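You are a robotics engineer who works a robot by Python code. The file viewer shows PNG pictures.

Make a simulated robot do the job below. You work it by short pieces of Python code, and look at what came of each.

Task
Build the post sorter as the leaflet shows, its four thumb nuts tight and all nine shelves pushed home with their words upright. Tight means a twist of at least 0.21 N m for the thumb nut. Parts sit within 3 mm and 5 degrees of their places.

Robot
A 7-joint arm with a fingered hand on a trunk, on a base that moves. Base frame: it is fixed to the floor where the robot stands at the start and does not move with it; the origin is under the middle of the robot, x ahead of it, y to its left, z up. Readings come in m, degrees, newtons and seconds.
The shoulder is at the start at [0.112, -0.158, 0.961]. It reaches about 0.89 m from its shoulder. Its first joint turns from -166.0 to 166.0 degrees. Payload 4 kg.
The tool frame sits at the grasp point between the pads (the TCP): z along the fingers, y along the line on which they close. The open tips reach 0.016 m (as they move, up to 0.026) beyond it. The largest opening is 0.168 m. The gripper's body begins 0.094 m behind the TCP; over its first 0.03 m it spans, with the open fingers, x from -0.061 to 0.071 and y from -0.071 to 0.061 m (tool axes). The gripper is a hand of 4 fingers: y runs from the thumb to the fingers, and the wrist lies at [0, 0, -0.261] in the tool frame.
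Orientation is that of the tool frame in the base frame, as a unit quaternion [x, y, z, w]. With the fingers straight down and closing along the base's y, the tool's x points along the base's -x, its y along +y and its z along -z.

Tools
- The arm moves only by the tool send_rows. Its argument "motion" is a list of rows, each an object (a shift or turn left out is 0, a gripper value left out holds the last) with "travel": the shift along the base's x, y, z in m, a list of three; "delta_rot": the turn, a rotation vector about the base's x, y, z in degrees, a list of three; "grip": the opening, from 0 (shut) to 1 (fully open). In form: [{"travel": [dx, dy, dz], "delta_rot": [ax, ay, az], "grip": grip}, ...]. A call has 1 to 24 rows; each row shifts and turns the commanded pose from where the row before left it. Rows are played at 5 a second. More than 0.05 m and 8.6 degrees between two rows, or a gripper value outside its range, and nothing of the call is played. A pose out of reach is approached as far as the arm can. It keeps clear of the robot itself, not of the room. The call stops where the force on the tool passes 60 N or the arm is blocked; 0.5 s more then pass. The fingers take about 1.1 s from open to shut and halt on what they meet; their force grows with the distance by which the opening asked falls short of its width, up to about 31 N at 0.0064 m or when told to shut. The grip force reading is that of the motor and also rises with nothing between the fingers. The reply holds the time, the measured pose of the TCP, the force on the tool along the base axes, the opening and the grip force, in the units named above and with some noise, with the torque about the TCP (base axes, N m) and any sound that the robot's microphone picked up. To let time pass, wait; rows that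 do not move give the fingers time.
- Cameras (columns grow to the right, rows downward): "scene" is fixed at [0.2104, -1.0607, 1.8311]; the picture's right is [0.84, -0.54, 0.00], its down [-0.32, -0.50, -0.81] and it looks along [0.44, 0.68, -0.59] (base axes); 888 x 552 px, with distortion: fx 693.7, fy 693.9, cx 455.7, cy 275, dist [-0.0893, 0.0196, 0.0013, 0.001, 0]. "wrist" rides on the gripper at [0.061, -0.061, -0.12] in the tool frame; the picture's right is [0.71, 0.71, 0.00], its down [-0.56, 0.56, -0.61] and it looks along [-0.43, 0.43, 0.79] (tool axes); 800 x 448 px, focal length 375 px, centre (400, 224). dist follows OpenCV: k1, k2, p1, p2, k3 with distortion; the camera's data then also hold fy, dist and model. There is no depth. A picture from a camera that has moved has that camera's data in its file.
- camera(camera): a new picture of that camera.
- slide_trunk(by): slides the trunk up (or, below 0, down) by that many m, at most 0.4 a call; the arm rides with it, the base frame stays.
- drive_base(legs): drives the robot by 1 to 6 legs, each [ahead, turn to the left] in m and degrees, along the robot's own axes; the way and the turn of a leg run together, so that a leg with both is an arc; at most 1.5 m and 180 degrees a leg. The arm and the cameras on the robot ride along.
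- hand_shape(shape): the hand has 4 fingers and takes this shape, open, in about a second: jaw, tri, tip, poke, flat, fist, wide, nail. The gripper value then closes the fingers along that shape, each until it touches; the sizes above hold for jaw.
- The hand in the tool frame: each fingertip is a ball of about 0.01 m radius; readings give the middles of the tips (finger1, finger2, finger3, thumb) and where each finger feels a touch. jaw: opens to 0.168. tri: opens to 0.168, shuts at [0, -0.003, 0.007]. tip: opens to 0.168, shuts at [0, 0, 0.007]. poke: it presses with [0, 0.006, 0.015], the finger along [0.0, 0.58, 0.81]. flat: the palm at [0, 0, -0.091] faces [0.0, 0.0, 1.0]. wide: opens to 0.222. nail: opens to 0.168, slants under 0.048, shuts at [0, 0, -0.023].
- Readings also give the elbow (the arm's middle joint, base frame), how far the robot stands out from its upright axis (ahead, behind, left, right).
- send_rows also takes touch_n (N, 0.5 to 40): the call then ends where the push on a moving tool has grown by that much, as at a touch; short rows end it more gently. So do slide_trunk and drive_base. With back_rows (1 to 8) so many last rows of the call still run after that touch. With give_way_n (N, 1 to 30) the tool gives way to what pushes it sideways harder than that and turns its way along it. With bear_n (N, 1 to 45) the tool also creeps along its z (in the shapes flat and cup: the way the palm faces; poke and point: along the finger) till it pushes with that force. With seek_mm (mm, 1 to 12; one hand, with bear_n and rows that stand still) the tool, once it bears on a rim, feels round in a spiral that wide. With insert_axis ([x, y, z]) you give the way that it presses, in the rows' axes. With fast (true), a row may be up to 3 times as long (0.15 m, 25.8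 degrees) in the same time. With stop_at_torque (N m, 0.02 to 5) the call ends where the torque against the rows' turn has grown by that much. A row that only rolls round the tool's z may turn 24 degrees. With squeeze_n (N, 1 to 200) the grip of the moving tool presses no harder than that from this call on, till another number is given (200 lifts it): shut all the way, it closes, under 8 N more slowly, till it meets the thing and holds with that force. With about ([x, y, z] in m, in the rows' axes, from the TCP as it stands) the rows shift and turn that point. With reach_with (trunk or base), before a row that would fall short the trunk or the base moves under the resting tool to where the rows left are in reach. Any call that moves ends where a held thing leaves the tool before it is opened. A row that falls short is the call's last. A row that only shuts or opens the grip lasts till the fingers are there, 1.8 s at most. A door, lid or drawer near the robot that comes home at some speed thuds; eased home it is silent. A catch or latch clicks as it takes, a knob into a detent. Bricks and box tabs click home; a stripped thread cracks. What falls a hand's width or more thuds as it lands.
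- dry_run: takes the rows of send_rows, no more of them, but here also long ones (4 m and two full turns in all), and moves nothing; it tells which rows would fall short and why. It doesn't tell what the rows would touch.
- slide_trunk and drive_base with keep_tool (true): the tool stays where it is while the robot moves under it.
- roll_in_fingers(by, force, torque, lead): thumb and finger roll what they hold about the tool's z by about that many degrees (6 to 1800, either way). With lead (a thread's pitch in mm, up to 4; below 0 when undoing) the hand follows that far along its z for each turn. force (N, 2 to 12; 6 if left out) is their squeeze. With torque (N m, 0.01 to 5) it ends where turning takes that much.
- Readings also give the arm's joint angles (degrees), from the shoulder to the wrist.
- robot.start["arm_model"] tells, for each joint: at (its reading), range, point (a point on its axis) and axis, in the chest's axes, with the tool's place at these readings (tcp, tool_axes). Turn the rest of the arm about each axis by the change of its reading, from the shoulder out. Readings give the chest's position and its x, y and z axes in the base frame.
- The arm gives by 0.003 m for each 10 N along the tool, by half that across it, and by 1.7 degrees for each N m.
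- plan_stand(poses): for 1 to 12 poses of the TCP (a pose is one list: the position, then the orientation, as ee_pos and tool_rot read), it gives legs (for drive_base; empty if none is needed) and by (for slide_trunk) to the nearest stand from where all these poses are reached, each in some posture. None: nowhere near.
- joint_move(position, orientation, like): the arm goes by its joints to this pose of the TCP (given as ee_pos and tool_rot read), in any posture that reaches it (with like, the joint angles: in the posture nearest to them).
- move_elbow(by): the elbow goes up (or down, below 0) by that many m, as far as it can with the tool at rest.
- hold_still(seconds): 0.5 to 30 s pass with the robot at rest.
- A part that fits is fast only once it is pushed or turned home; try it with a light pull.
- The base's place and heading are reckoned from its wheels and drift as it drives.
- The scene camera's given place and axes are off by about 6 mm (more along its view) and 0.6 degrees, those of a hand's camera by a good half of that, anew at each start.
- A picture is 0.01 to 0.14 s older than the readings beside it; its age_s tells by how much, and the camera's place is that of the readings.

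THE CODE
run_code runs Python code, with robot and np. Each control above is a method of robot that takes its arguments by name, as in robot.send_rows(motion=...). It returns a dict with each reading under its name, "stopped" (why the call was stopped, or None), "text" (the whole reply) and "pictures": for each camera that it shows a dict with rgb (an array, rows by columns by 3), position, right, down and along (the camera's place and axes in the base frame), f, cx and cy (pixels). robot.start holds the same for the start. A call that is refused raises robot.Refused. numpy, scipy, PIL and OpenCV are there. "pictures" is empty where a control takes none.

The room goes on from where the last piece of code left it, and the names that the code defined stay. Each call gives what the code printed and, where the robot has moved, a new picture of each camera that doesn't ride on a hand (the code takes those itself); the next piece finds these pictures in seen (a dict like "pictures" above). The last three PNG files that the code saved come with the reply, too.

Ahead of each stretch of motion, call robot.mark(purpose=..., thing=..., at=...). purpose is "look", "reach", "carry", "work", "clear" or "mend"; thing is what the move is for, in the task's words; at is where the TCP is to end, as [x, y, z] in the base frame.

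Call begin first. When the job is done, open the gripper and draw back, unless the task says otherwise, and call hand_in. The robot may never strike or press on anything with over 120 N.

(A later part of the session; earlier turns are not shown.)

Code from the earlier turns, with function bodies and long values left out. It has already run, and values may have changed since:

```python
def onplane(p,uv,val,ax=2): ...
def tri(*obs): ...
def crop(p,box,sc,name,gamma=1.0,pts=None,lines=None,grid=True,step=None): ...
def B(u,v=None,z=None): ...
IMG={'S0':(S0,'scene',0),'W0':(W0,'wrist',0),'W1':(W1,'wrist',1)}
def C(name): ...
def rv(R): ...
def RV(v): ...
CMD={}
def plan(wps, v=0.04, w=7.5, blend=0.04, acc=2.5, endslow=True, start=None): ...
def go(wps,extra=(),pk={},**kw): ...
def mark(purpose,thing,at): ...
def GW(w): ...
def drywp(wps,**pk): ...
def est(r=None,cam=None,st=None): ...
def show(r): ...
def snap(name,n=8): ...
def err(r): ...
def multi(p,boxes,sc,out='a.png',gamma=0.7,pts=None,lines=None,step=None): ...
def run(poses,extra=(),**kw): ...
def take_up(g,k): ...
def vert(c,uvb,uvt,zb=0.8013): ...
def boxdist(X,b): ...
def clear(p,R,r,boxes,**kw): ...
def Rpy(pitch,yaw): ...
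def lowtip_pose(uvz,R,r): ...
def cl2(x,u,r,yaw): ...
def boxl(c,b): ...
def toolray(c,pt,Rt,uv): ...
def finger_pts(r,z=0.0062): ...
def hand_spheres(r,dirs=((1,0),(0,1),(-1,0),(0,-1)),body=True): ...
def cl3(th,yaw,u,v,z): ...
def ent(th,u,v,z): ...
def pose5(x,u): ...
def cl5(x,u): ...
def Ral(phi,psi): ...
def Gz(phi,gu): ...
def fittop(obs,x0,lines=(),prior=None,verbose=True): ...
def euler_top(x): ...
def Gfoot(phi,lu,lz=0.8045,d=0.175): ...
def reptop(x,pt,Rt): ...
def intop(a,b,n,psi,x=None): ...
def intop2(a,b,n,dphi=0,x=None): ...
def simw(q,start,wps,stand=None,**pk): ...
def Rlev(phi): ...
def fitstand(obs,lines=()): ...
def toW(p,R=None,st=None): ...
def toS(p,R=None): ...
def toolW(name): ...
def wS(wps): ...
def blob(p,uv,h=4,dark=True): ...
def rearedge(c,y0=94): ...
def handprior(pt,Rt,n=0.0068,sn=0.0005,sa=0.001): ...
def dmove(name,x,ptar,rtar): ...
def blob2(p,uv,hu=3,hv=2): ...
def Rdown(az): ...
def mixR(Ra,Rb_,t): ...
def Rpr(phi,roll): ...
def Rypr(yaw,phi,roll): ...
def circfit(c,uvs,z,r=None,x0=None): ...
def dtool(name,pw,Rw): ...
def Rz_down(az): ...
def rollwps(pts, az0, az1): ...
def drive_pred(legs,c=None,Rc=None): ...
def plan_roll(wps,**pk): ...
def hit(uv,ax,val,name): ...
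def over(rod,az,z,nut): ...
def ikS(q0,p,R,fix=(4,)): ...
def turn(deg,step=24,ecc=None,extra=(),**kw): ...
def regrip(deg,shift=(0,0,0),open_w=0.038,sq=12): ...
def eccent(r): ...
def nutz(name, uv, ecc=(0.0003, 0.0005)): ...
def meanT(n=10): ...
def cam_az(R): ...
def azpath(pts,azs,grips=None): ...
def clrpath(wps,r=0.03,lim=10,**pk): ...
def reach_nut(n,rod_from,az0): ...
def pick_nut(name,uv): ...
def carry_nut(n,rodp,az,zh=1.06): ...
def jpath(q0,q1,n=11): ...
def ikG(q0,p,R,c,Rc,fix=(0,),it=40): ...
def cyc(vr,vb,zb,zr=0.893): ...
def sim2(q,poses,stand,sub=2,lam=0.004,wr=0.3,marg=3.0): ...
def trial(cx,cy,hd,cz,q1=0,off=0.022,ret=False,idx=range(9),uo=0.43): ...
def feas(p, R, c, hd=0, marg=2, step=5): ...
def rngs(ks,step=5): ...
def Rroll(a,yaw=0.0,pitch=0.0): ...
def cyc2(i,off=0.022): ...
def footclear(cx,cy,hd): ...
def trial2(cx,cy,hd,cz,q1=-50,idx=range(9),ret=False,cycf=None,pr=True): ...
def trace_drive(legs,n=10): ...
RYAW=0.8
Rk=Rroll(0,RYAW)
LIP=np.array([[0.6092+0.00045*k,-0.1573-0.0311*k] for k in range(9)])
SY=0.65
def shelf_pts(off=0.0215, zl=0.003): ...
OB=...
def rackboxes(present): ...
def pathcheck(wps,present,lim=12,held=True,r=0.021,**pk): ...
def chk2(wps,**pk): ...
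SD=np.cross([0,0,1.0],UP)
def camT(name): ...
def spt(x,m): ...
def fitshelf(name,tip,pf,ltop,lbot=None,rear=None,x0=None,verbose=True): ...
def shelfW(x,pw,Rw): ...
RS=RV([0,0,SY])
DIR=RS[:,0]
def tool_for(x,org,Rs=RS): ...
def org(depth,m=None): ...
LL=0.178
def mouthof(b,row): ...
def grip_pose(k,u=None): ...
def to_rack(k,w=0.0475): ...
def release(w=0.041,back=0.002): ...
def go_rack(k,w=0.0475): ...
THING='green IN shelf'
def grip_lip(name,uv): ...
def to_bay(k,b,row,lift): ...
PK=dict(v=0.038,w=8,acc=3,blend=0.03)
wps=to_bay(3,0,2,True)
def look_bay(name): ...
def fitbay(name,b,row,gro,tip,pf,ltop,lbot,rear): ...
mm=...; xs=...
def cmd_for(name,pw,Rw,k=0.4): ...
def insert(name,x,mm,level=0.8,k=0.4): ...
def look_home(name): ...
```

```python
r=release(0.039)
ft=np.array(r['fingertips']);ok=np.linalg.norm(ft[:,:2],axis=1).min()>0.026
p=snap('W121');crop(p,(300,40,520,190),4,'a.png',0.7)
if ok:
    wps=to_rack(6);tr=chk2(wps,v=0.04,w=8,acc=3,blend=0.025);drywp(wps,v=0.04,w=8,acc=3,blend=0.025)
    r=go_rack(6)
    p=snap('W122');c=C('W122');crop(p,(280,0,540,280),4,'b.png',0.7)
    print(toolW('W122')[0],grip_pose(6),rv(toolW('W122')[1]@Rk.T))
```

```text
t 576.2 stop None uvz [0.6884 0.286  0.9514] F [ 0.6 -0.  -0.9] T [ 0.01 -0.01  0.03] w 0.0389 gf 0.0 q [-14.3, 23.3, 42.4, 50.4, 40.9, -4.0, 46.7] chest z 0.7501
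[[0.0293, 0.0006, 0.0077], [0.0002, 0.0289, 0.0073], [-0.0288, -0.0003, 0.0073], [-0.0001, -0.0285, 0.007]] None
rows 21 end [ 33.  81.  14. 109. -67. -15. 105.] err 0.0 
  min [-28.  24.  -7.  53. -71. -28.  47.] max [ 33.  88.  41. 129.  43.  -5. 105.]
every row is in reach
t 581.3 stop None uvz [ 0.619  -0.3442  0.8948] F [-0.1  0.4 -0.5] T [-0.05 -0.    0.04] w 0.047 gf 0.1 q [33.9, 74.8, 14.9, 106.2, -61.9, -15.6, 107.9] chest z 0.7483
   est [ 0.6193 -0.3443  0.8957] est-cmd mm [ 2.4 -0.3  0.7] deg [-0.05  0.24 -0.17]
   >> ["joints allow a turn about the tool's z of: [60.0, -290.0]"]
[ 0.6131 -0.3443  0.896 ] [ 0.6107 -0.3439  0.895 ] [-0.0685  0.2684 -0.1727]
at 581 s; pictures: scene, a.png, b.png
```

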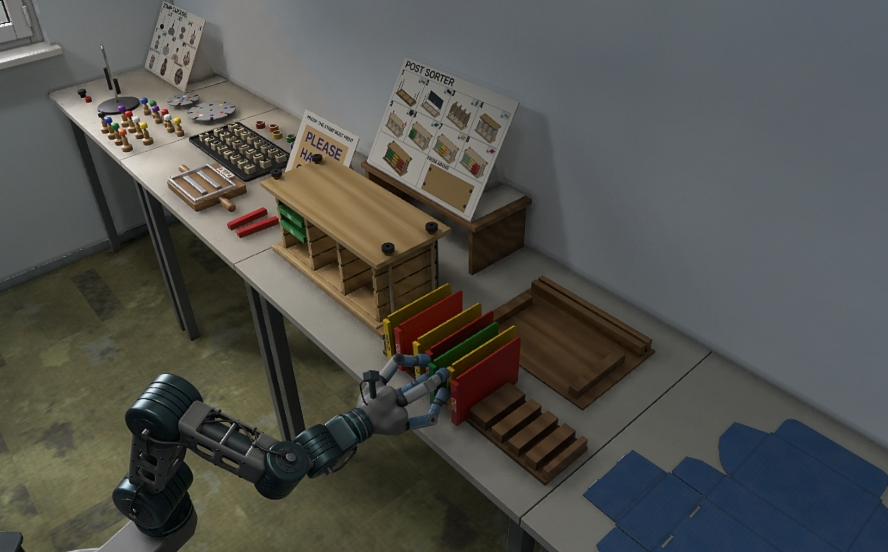

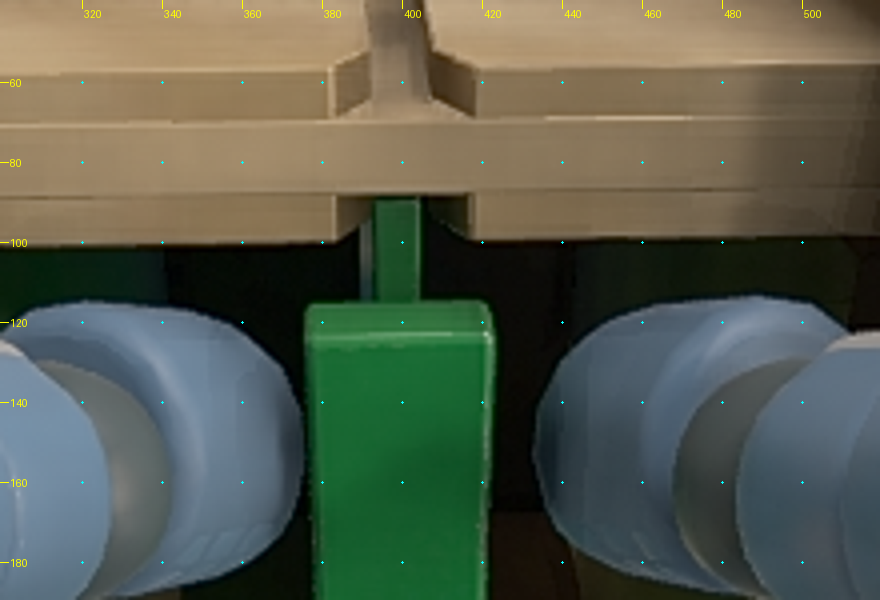

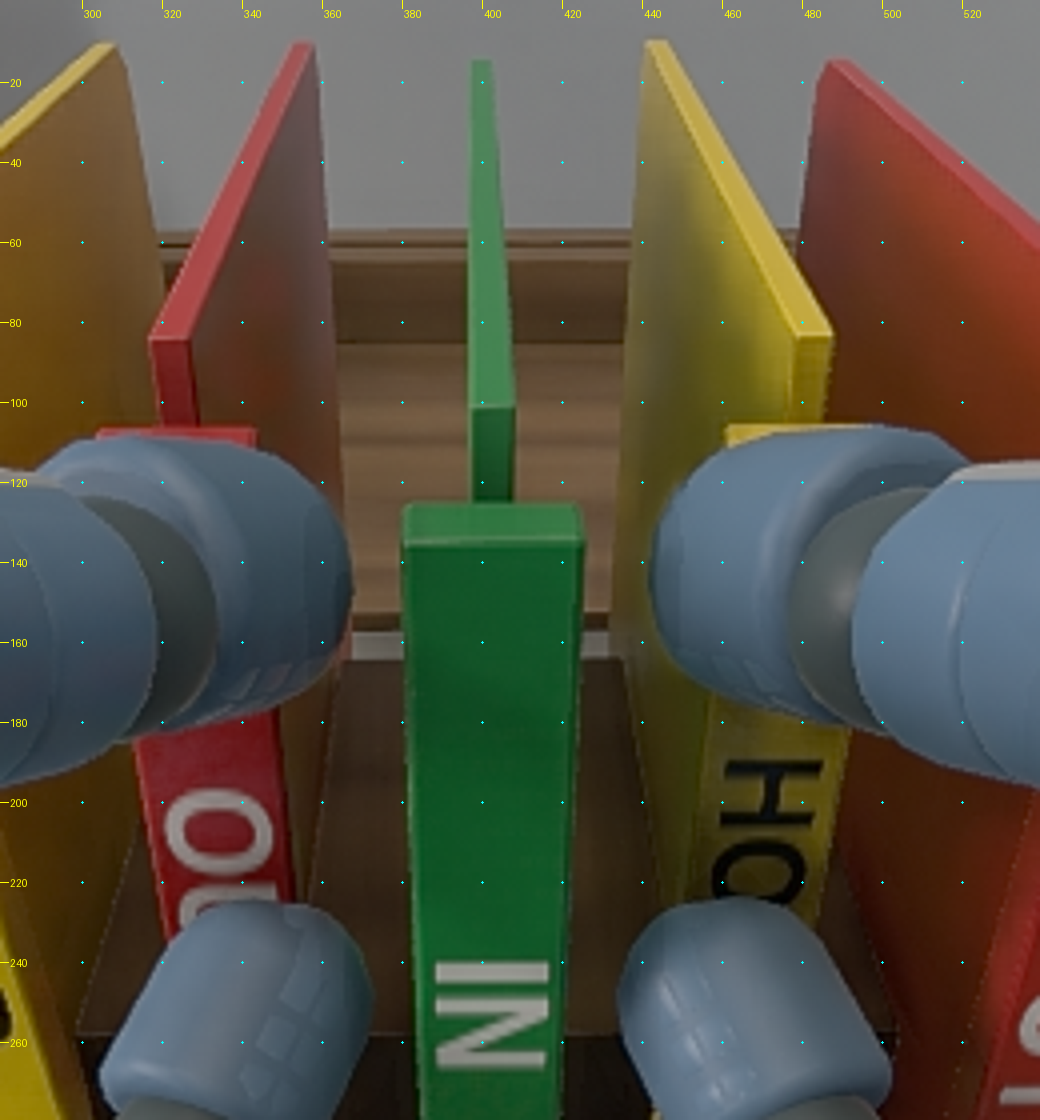

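```python
def grip_lip(name,uv):
    X=onplane(C(name),uv,0.9273);pw,Rw=toolW(name);rel=Rw.T@(X-pw);dn=rel@SD;da=rel[2]-0.001
    print('lip',X.round(4),'lateral',round(dn,4),'depth err',round(da,4))
    dn=np.clip(dn,-0.004,0.004) if abs(dn)>0.0012 else 0;da=np.clip(0.7*da,-0.003,0.003) if abs(da)>0.0013 else 0
    d=CMD['R']@(SD*dn+np.array([0,0,da]))
    rows=([{'travel':B(d).tolist(),'grip':GW(0.037)}] if np.linalg.norm(d)>0.0005 else [])+[{'grip':0.0}]
    r=robot.send_rows(motion=rows,squeeze_n=25);show(r)
    if len(rows)>1: CMD['p']=CMD['p']+d
    CMD['g']=0.0;err(r);print(r.get('touch'));return r
r=grip_lip('W122',(402.7,135.2))
p=snap('W123');crop(p,(280,0,540,280),4,'b.png',0.7)
wps=to_bay(6,0,0,True);tr=chk2(wps,**PK);drywp(wps,**PK);pathcheck(wps,[1,2,4,5,7,8],**PK)
```

```text
lip [ 0.6143 -0.3436  0.9273] lateral -0.0006 depth err 0.0
t 582.6 stop None uvz [ 0.6188 -0.3441  0.895 ] F [-0.7 -0.4  0.1] T [ 0.   -0.04  0.02] w 0.0246 gf 25.0 q [33.8, 74.9, 14.9, 106.2, -61.9, -15.7, 107.9] chest z 0.7483
   est [ 0.6192 -0.3443  0.896 ] est-cmd mm [ 2.3 -0.2  1. ] deg [-0.06  0.12 -0.22]
[[0.0156, -0.0033, 0.0075], [-0.0038, 0.0158, 0.0053], [-0.0157, 0.0041, 0.006], [0.004, -0.0158, 0.0059]]
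rows 25 end [-42.  40.  27.  99.  58. -23.  74.] err 0.0 
  min [-43.  40. -43.  96. -71. -29.  70.] max [ 40.  96.  27. 136.  58.  -0. 130.]
every row is in reach
   [ 0.607 -0.344  0.904] {'sh-blocks': -14.5, 's5': (-2.9, 'dist2'), 's7': (-2.7, 'dist0')}
   [ 0.6   -0.344  0.925] {'sh-blocks': 6.4, 's5': (0.5, 'tip2'), 's7': (0.9, 'tip1')}
   [ 0.588 -0.344  0.958] {'s5': (11.2, 'tip2'), 's7': (11.6, 'tip1')}
   [ 0.575 -0.344  0.992] 
   [ 0.561 -0.343  1.025] 
   [ 0.547 -0.325  1.039] 
   [ 0.533 -0.292  1.036] 
   [ 0.518 -0.258  1.032] 
   [ 0.503 -0.225  1.028] 
   [ 0.488 -0.191  1.024] 
   [ 0.474 -0.157  1.019] 
   [ 0.468 -0.123  1.009] 
   [ 0.468 -0.088  0.996] 
   [ 0.469 -0.054  0.982] 
   [ 0.469 -0.02   0.969] 
   [0.469 0.015 0.955] 
   [0.469 0.049 0.941] 
   [0.469 0.084 0.928] 
   [0.469 0.118 0.914] 
   [0.47  0.153 0.901] 
   [0.47  0.187 0.887] 
   [0.473 0.222 0.876] 
   [0.48  0.255 0.869] 
   [0.485 0.276 0.865] 
   [0.487 0.286 0.864]
at 583 s; pictures: scene, b.png
```

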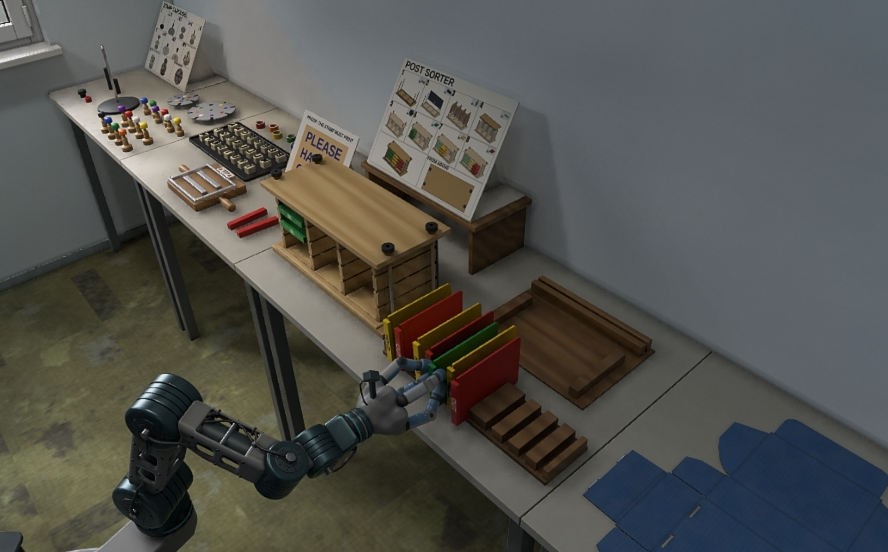

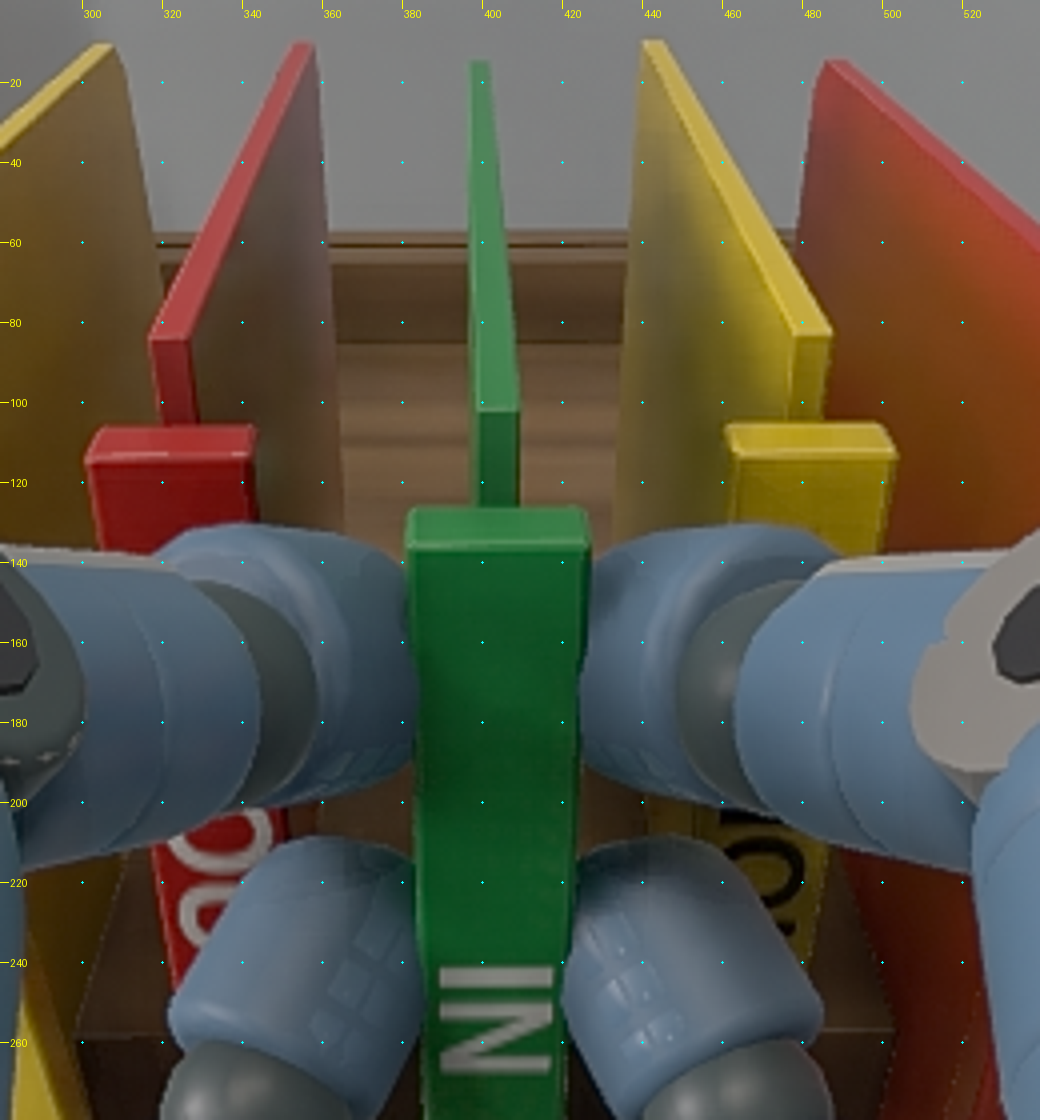

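```python
def plan24(wps,**pk):
    pk=dict(pk)
    while True:
        ps=plan(wps,**pk)
        if len(ps)<=24 or pk['v']>0.047: return ps
        pk['v']+=0.001;pk['w']=min(8.4,pk['w']+0.1)
mark('carry',THING,wps[-1][0])
r=run(plan24(wps,**PK))
p=look_bay('W124')
```

```text
t 588.0 stop None uvz [0.5019 0.2862 0.8648] F [ 0.5  0.2 -1.7] T [0.02 0.11 0.  ] w 0.0256 gf 25.4 q [-41.4, 39.0, 26.6, 99.1, 58.7, -23.3, 74.7] chest z 0.7519
   est [0.5017 0.2864 0.8634] est-cmd mm [-0.2 -0.7 -0.5] deg [ 0.19 -0.17 -0.23]
   >> ['touch: [[0.0163, -0.0033, 0.0056], [-0.0043, 0.016, 0.0045], [-0.0152, 0.0038, 0.0064], [0.0042, -0.015, 0.0047]]', "joints allow a turn about the tool's z of: [110.0, -250.0]"]
at 588 s; pictures: scene, b.png, a.png
```

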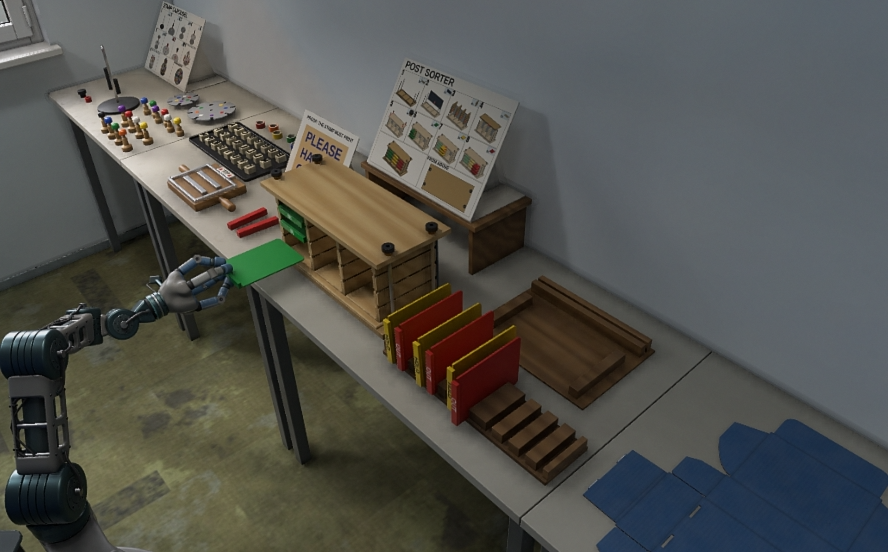

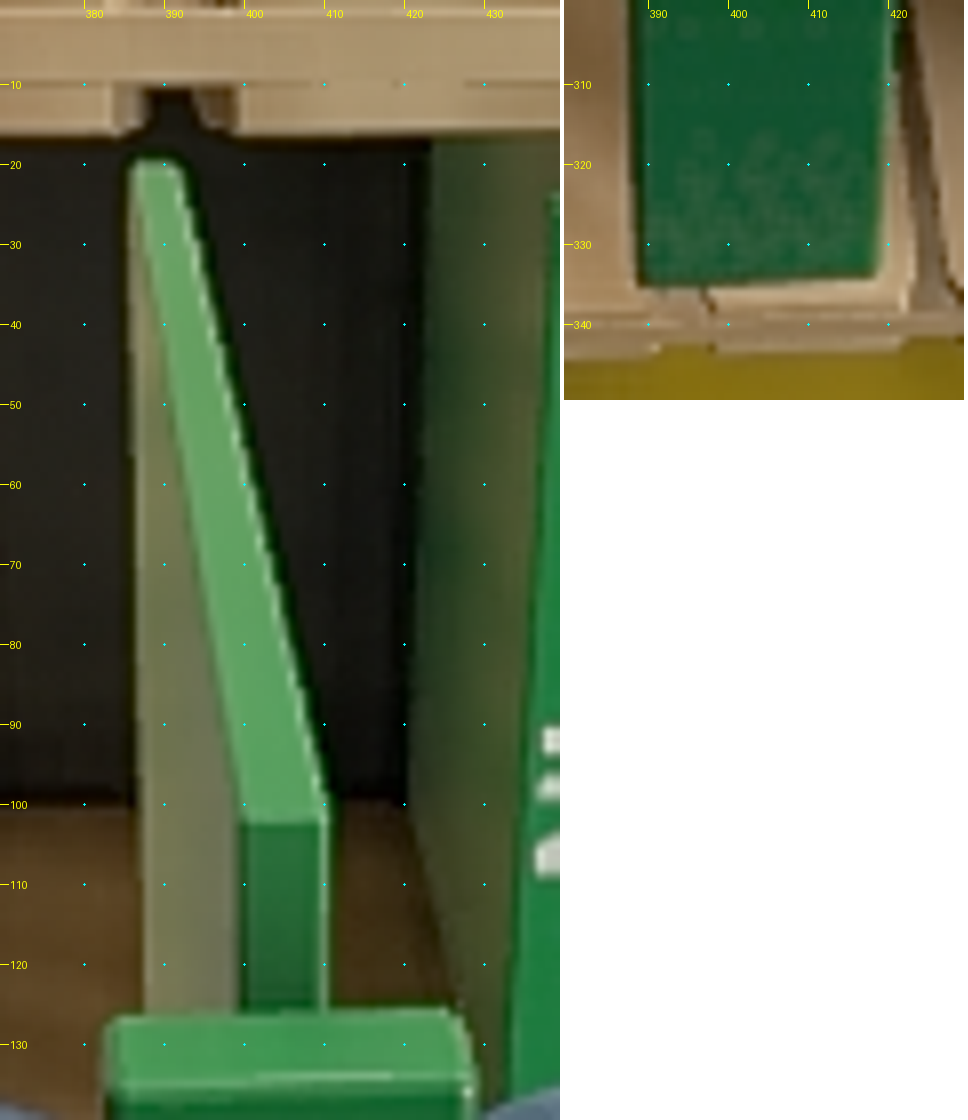

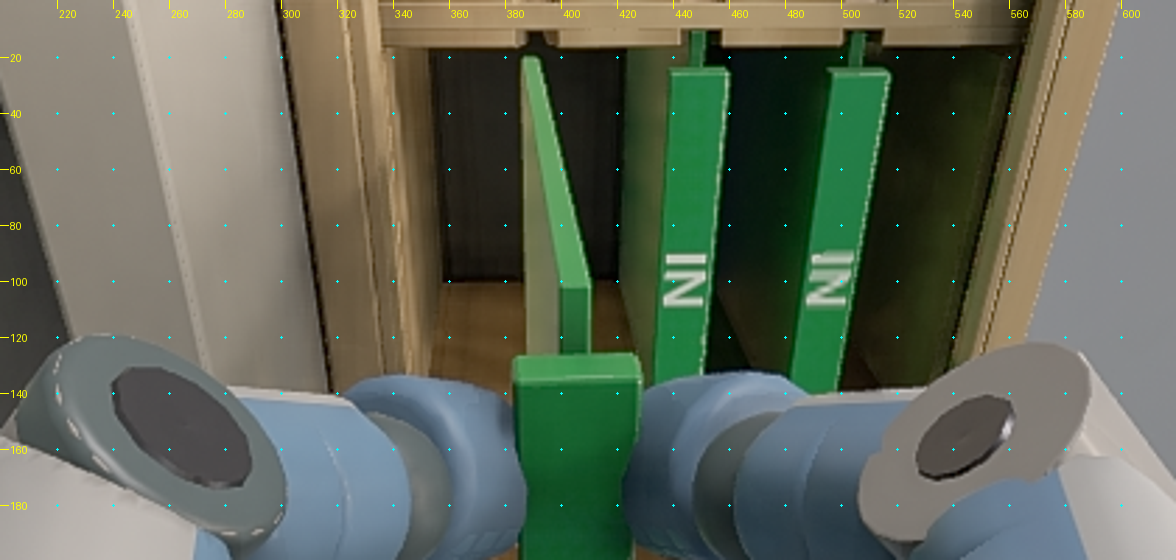

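```python
xs,mm=fitbay('W124',0,0,(391.3,10.2),(389.2,19.6),(404.8,102.3),[(382.3,136.5),(429.3,135)],(403.7,334.7),[((385.6,40),-1),((387.3,120),-1)])
x_=xs.copy();x_[4]=0.4;pw,Rw=tool_for(x_,org(0.170,mm));print(clear(pw,Rw,0.0205,{'table':OB['table'],'base':OB['base']}))
```

```text
shelf in tool (a,b,n) mm [ -2.1 -22.2   0.4] rot [ 0.19  3.18 -0.82] res [-0.5  0.3 -0.1 -1.   0.2  1.  -0.8 -0.1 -0.5  0.4  0.2 -1.7 -0.2]
groove [0.6793 0.3319 0.8641] mouth [0.68   0.2678 0.8641] nominal [0.68   0.2679 0.8648]
shelf rot [-0.06  0.72  0.92] rear err mm [ 0.  -2.  -2.5] front err [ 0.  -2.8 -0.2] depth -0.0165
{'table': (np.float64(4.7), 'body'), 'base': (np.float64(4.0), 'dist2')}
at 588 s; pictures: none, as the robot has not moved
```

```python
r=insert('W124',xs,mm+[0,0,0.0003],level=xs[4]-0.5)
p=look_home('W125')
```

```text
t 596.4 stop stopped in row 24: the force on the tool changed by as much as was asked; the commanded pose now lies on the row's line, as far along as the tool got uvz [0.6899 0.2899 0.8651] F [-2.6  3.6 -1.2] T [0.05 0.01 0.06] w 0.0249 gf 25.5 q [-15.8, 25.1, 45.3, 63.0, 41.9, -14.5, 56.9] chest z 0.7519
   est [0.6894 0.2888 0.865 ] est-cmd mm [0.  0.1 0.8] deg [ 0.08 -0.23  0.09]
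   >> ['touch: [[0.0146, -0.0035, 0.006], [-0.0041, 0.0153, 0.005], [-0.016, 0.0041, 0.0064], [0.0043, -0.0154, 0.0055]]', "joints allow a turn about the tool's z of: [120.0, -230.0]"]
depth 0.1714 lateral -0.0001 z 0.001
at 596 s; pictures: scene, b.png
```

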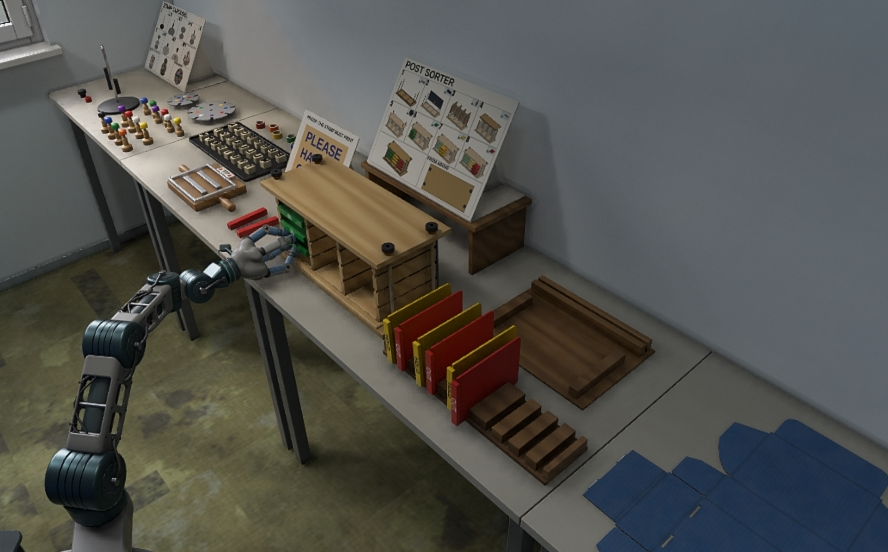

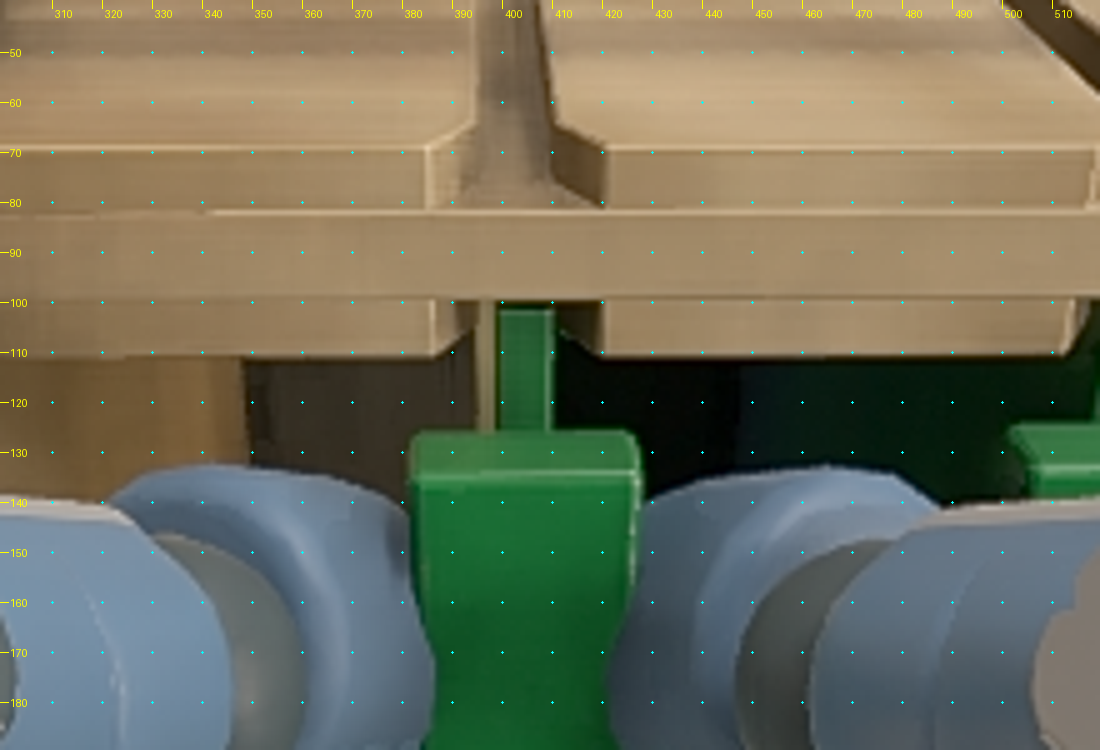

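```python
for k,nm,uv in [(1,'W109',(472.5,107)),(1,'W110',(451,130.5)),(2,'W118',(324,113.3)),(4,'W118',(473.5,112)),(5,'W123',(321.5,114)),(7,'W123',(482.5,113.3))]:
    X=onplane(C(nm),uv,0.9273);print(k,X.round(4),LIP[k].round(4))
crop(IMG['W123'][0],(480,60,800,300),3.5,'a.png',0.7)
crop(IMG['W118'][0],(180,60,420,300),3.5,'b.png',0.7)
```

```text
1 [ 0.6275 -0.1838  0.9273] [ 0.6096 -0.1884]
1 [ 0.6281 -0.1833  0.9273] [ 0.6096 -0.1884]
2 [ 0.6292 -0.2191  0.9273] [ 0.6101 -0.2195]
4 [ 0.6311 -0.2763  0.9273] [ 0.611  -0.2817]
5 [ 0.6333 -0.3122  0.9273] [ 0.6114 -0.3128]
7 [ 0.6346 -0.3744  0.9273] [ 0.6123 -0.375 ]
at 596 s; pictures: a.png, b.png
```

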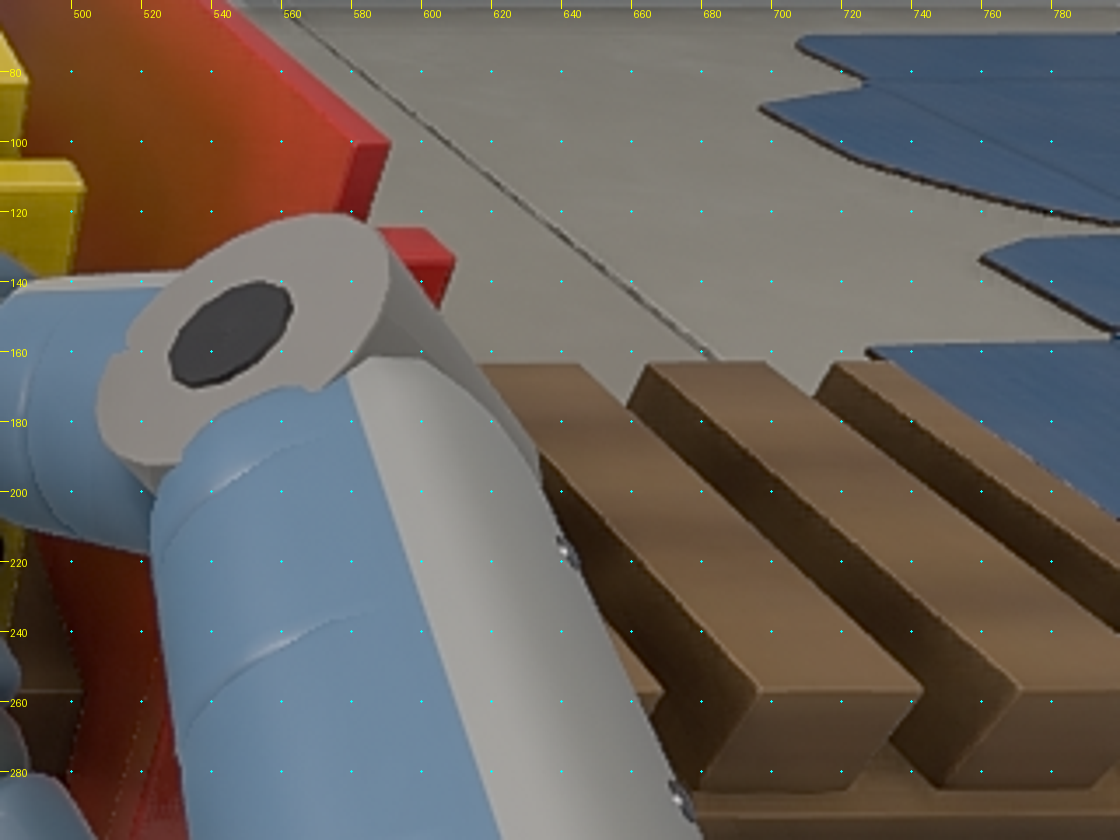

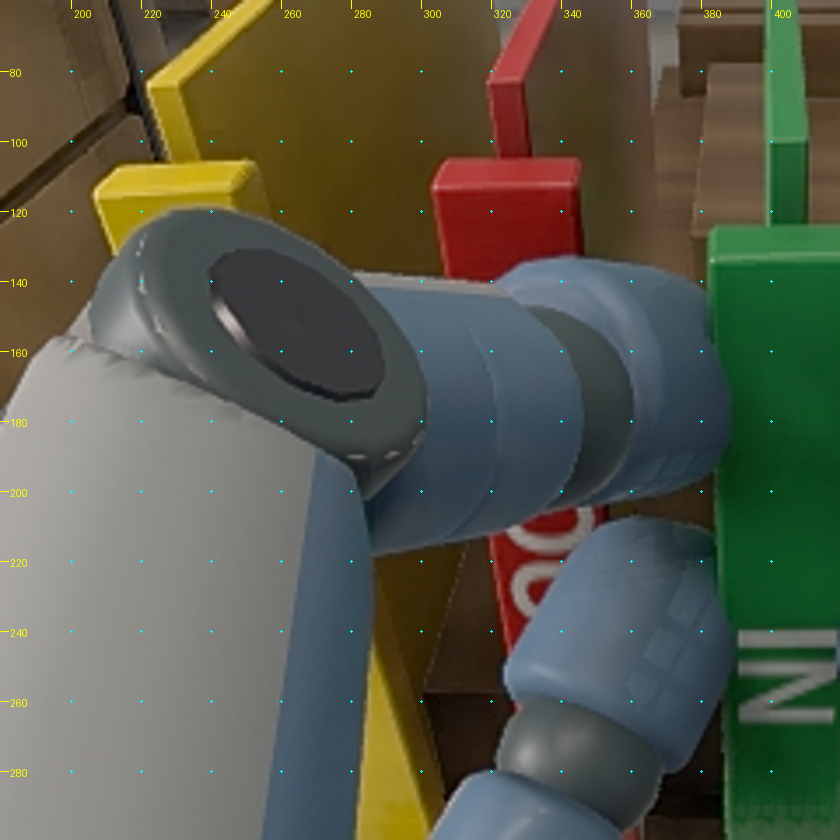

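```python
c7=C('W107');b0=onplane(c7,(378,218),0.8103);print('block foot',b0.round(4),'top',onplane(c7,(375,191),b0[0],ax=0).round(4))
print(tri((c7,(371.3,191)),(C('W108'),(370,254.3))))
c=C('W123');f=onplane(c,(740,284.5),0.8103);print('far block foot',f.round(4),onplane(c,(740,256.7),f[0],ax=0).round(4))
for k,nm,y in ((1,'W108',254.3),(3,'W117',254),(6,'W122',258)): print(k,onplane(C(nm),(430,y),0.8335).round(4))
print('Y2 in W118',onplane(C('W118'),(230,115),0.9273).round(4),'R9',onplane(C('W123'),(609.5,134),0.9273).round(4))
```

```text
block foot [ 0.6478 -0.1429  0.8103] top [ 0.6478 -0.1417  0.8345]
(array([ 0.6467, -0.1394,  0.8352]), [array([0.3, 0. ]), array([-0.4, -0. ])])
far block foot [ 0.6549 -0.5531  0.8103] [ 0.6549 -0.54    0.8337]
1 [ 0.6489 -0.1741  0.8335]
3 [ 0.651  -0.2667  0.8335]
6 [ 0.6522 -0.3597  0.8335]
Y2 in W118 [ 0.6271 -0.1838  0.9273] R9 [ 0.6163 -0.4155  0.9273]
at 596 s; pictures: none, as the robot has not moved
```

```python
LIP[1]=(0.6273,-0.185);LIP[2]=(0.6292,-0.2191);LIP[4]=(0.6311,-0.2778);LIP[5]=(0.6333,-0.3122);LIP[7]=(0.6346,-0.3744);LIP[8]=(0.6163,-0.4072)
def to_hover(k,w,lean=0.0,off=0.0,back=0.026,umin=None):
    pw,Rw=toW(CMD['p'],CMD['R']);g=grip_pose(k)+[0,off,0];a=pw-DIR*0.03;dv=pw[1]-g[1];Rg=Rroll(lean,RYAW);um=g[0]-back-0.022 if umin is None else umin
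    return wS([(a,Rw,CMD['g']),((0.605,pw[1]-0.02,pw[2]+0.3*(0.9-pw[2])),Rroll(86,SY),GW(w)),((um,g[1]+0.25*dv,0.90),Rroll(18,RYAW),GW(w)),((um+0.002,g[1],g[2]),Rg,GW(w)),(g-Rg[:,2]*back,Rg,GW(w))])
r=release(0.041)
p=snap('W126');crop(p,(300,40,520,190),4,'a.png',0.7)
THING='yellow HOLD shelf';PR=dict(v=0.04,w=8,acc=3,blend=0.025)
wps=to_hover(1,0.042,2.3,0.0017);tr=chk2(wps,**PR);drywp(wps,**PR);pathcheck(wps,[1,2,4,5,7,8],held=False,r=0.031,**PR)
```

```text
t 597.9 stop None uvz [0.689  0.2878 0.8645] F [-0.1  0.7 -0.2] T [0.04 0.02 0.  ] w 0.0398 gf 0.2 q [-15.8, 25.0, 45.3, 62.9, 42.1, -14.4, 56.9] chest z 0.7519
[[0.025, 0.0005, 0.0048], [0.0004, 0.0251, 0.0046], [-0.026, -0.0001, 0.0051], [-0.0003, -0.0279, 0.0057]] None
rows 17 end [ 15.  75.  -0. 125. -46. -25. 109.] err 0.0 
  min [-27.  26.  -7.  65. -48. -32.  57.] max [ 16.  78.  44. 130.  45. -15. 109.]
every row is in reach
   [0.665 0.29  0.864] {'body': (-0.2, 'tip2'), 'base': (2.8, 'dist2'), 'table': (5.2, 'body')}
   [0.643 0.287 0.866] {'table': (8.2, 'knu2')}
   [0.614 0.271 0.873] 
   [0.603 0.24  0.877] 
   [0.6   0.202 0.88 ] 
   [0.597 0.165 0.883] 
   [0.594 0.128 0.886] 
   [0.591 0.09  0.888] 
   [0.588 0.053 0.891] 
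   [0.585 0.015 0.894] 
   [ 0.582 -0.022  0.897] 
   [ 0.579 -0.059  0.899] 
   [ 0.579 -0.097  0.899] 
   [ 0.579 -0.135  0.897] 
   [ 0.58  -0.17   0.896] 
   [ 0.59  -0.183  0.895] 
   [ 0.6   -0.184  0.895]
at 598 s; pictures: scene, a.png
```

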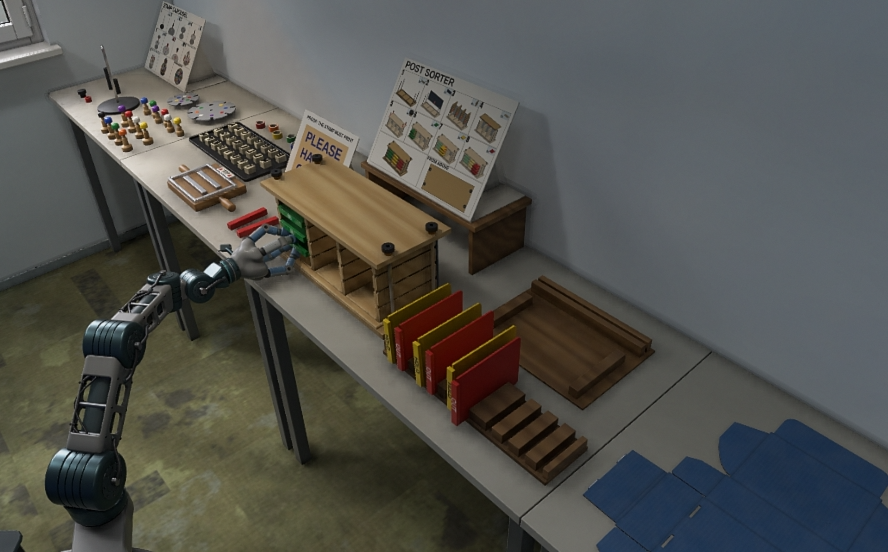

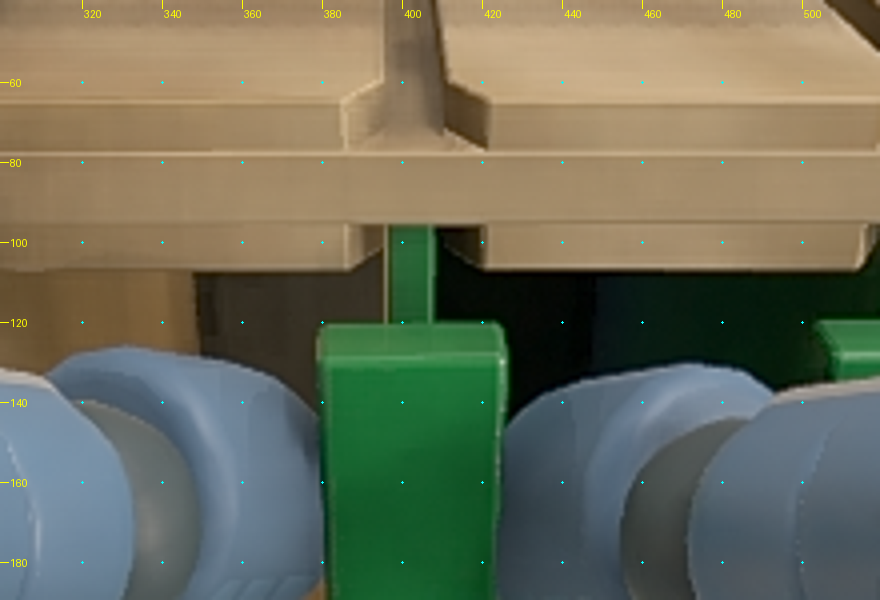

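```python
rr=robot.camera(camera='wrist');print(rr['text'])
p=snap('W127');crop(p,(0,0,800,448),1.5,'a.png',0.7)
crop(IMG['W121'][0],(0,0,800,448),1.5,'b.png',0.7)
```

```text
taken
at 598 s; pictures: a.png, b.png
```

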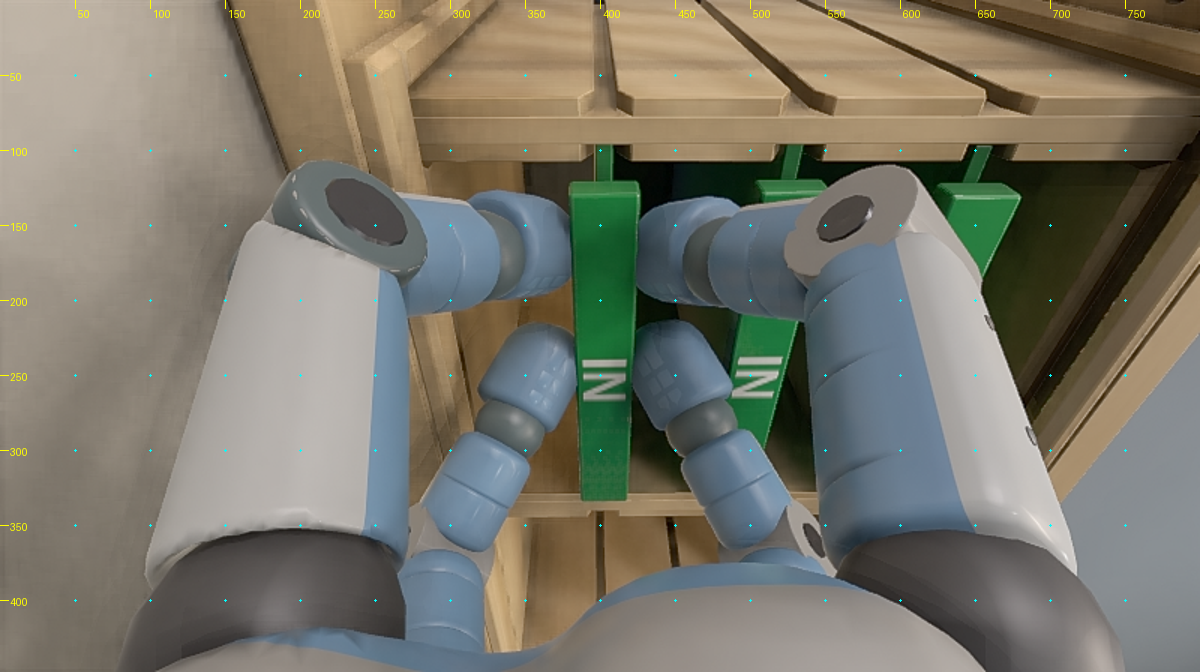

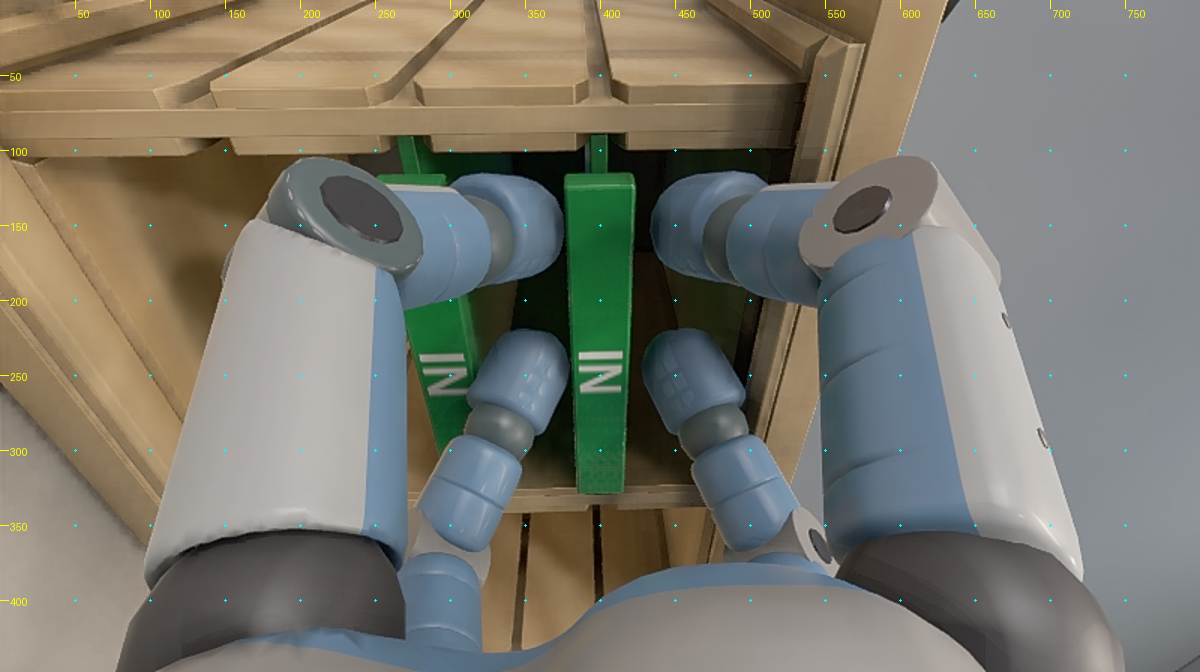

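```python
r=robot.send_rows(motion=[{'grip':GW(0.045)}]);show(r);CMD['g']=GW(0.045);print(np.array(r['fingertips']).round(4).tolist(),r.get('touch'))
p=snap('W128');crop(p,(300,80,520,300),4,'a.png',0.7)
```

```text
t 598.8 stop None uvz [0.6872 0.287  0.8647] F [-1.6  0.9  1.5] T [ 0.05  0.03 -0.01] w 0.0466 gf 0.1 q [-15.9, 25.2, 45.1, 63.3, 42.0, -14.5, 57.0] chest z 0.7519
[[0.0306, 0.0004, 0.0057], [0.0006, 0.031, 0.0061], [-0.0311, 0.0006, 0.0061], [-0.0004, -0.0313, 0.0064]] [[0.0432, 0.0053, 0.0003], [0.0061, 0.0439, -0.001], [-0.0519, -0.007, -0.0101], [-0.007, -0.0511, -0.01]]
at 599 s; pictures: scene, a.png
```

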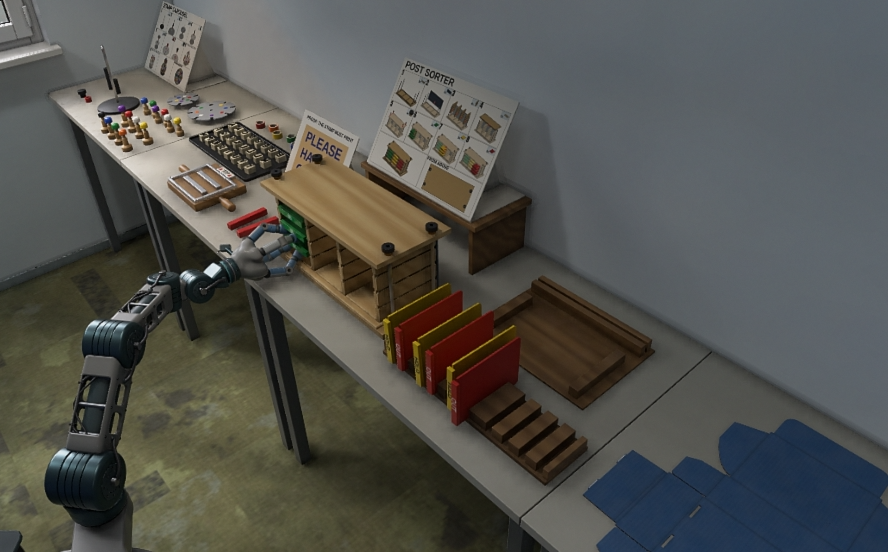

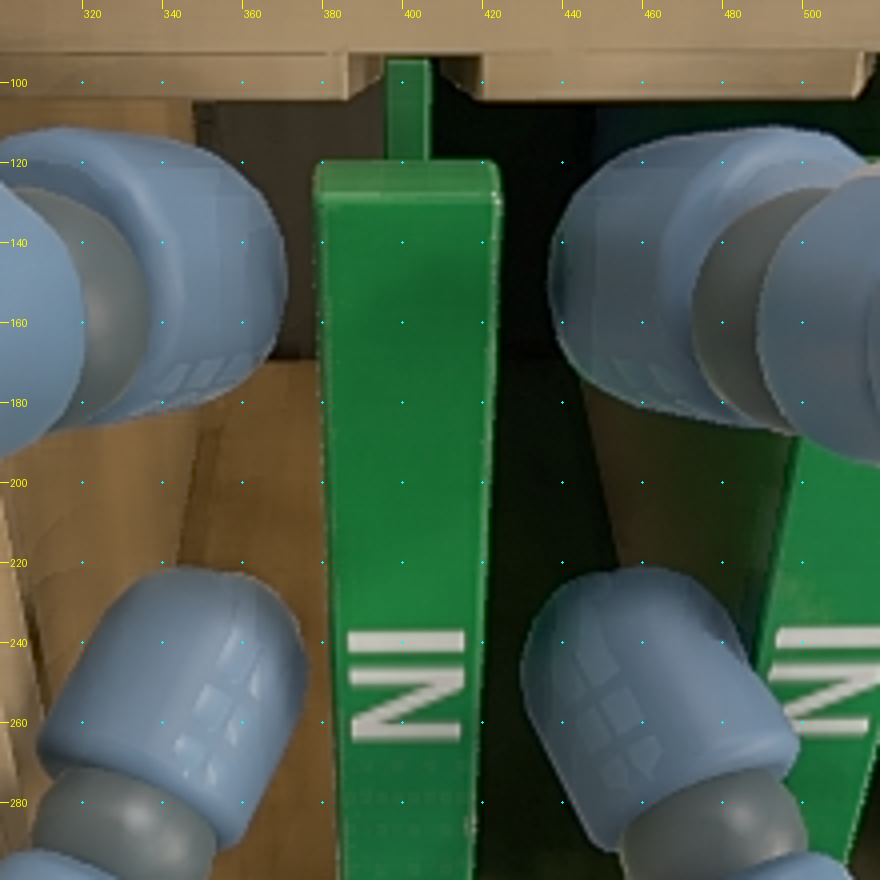

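```python
def go_hover(k,w,lean,off,name,**kw):
    wps=to_hover(k,w,lean,off,**kw);ps=plan24(wps,**PR);g0=CMD['g']
    ps=[(a,b,g0 if i<3 else GW(w)) for i,(a,b,_) in enumerate(ps)]
    mark('reach',THING,toS(grip_pose(k)));r=run(ps);print(np.array(r['fingertips']).round(4).tolist())
    p=snap(name);crop(p,(300,0,540,320),3.6,'b.png',0.7);return p
p=go_hover(1,0.0415,2.3,0.0017,'W129')
```

```text
t 602.7 stop None uvz [ 0.6099 -0.1872  0.8966] F [ 0.2  0.4 -0.4] T [-0.01  0.02  0.  ] w 0.0417 gf 0.1 q [17.7, 72.8, -1.2, 125.3, -45.3, -25.3, 109.4] chest z 0.7519
   est [ 0.6098 -0.187   0.8967] est-cmd mm [ 1.4 -3.3  1.7] deg [ 0.18  0.12 -0.09]
   >> ["joints allow a turn about the tool's z of: [60.0, -280.0]"]
[[0.0301, -0.0001, 0.0077], [0.0001, 0.0296, 0.0063], [-0.0302, -0.0007, 0.0061], [0.0005, -0.0296, 0.0073]]
at 603 s; pictures: scene, b.png
```

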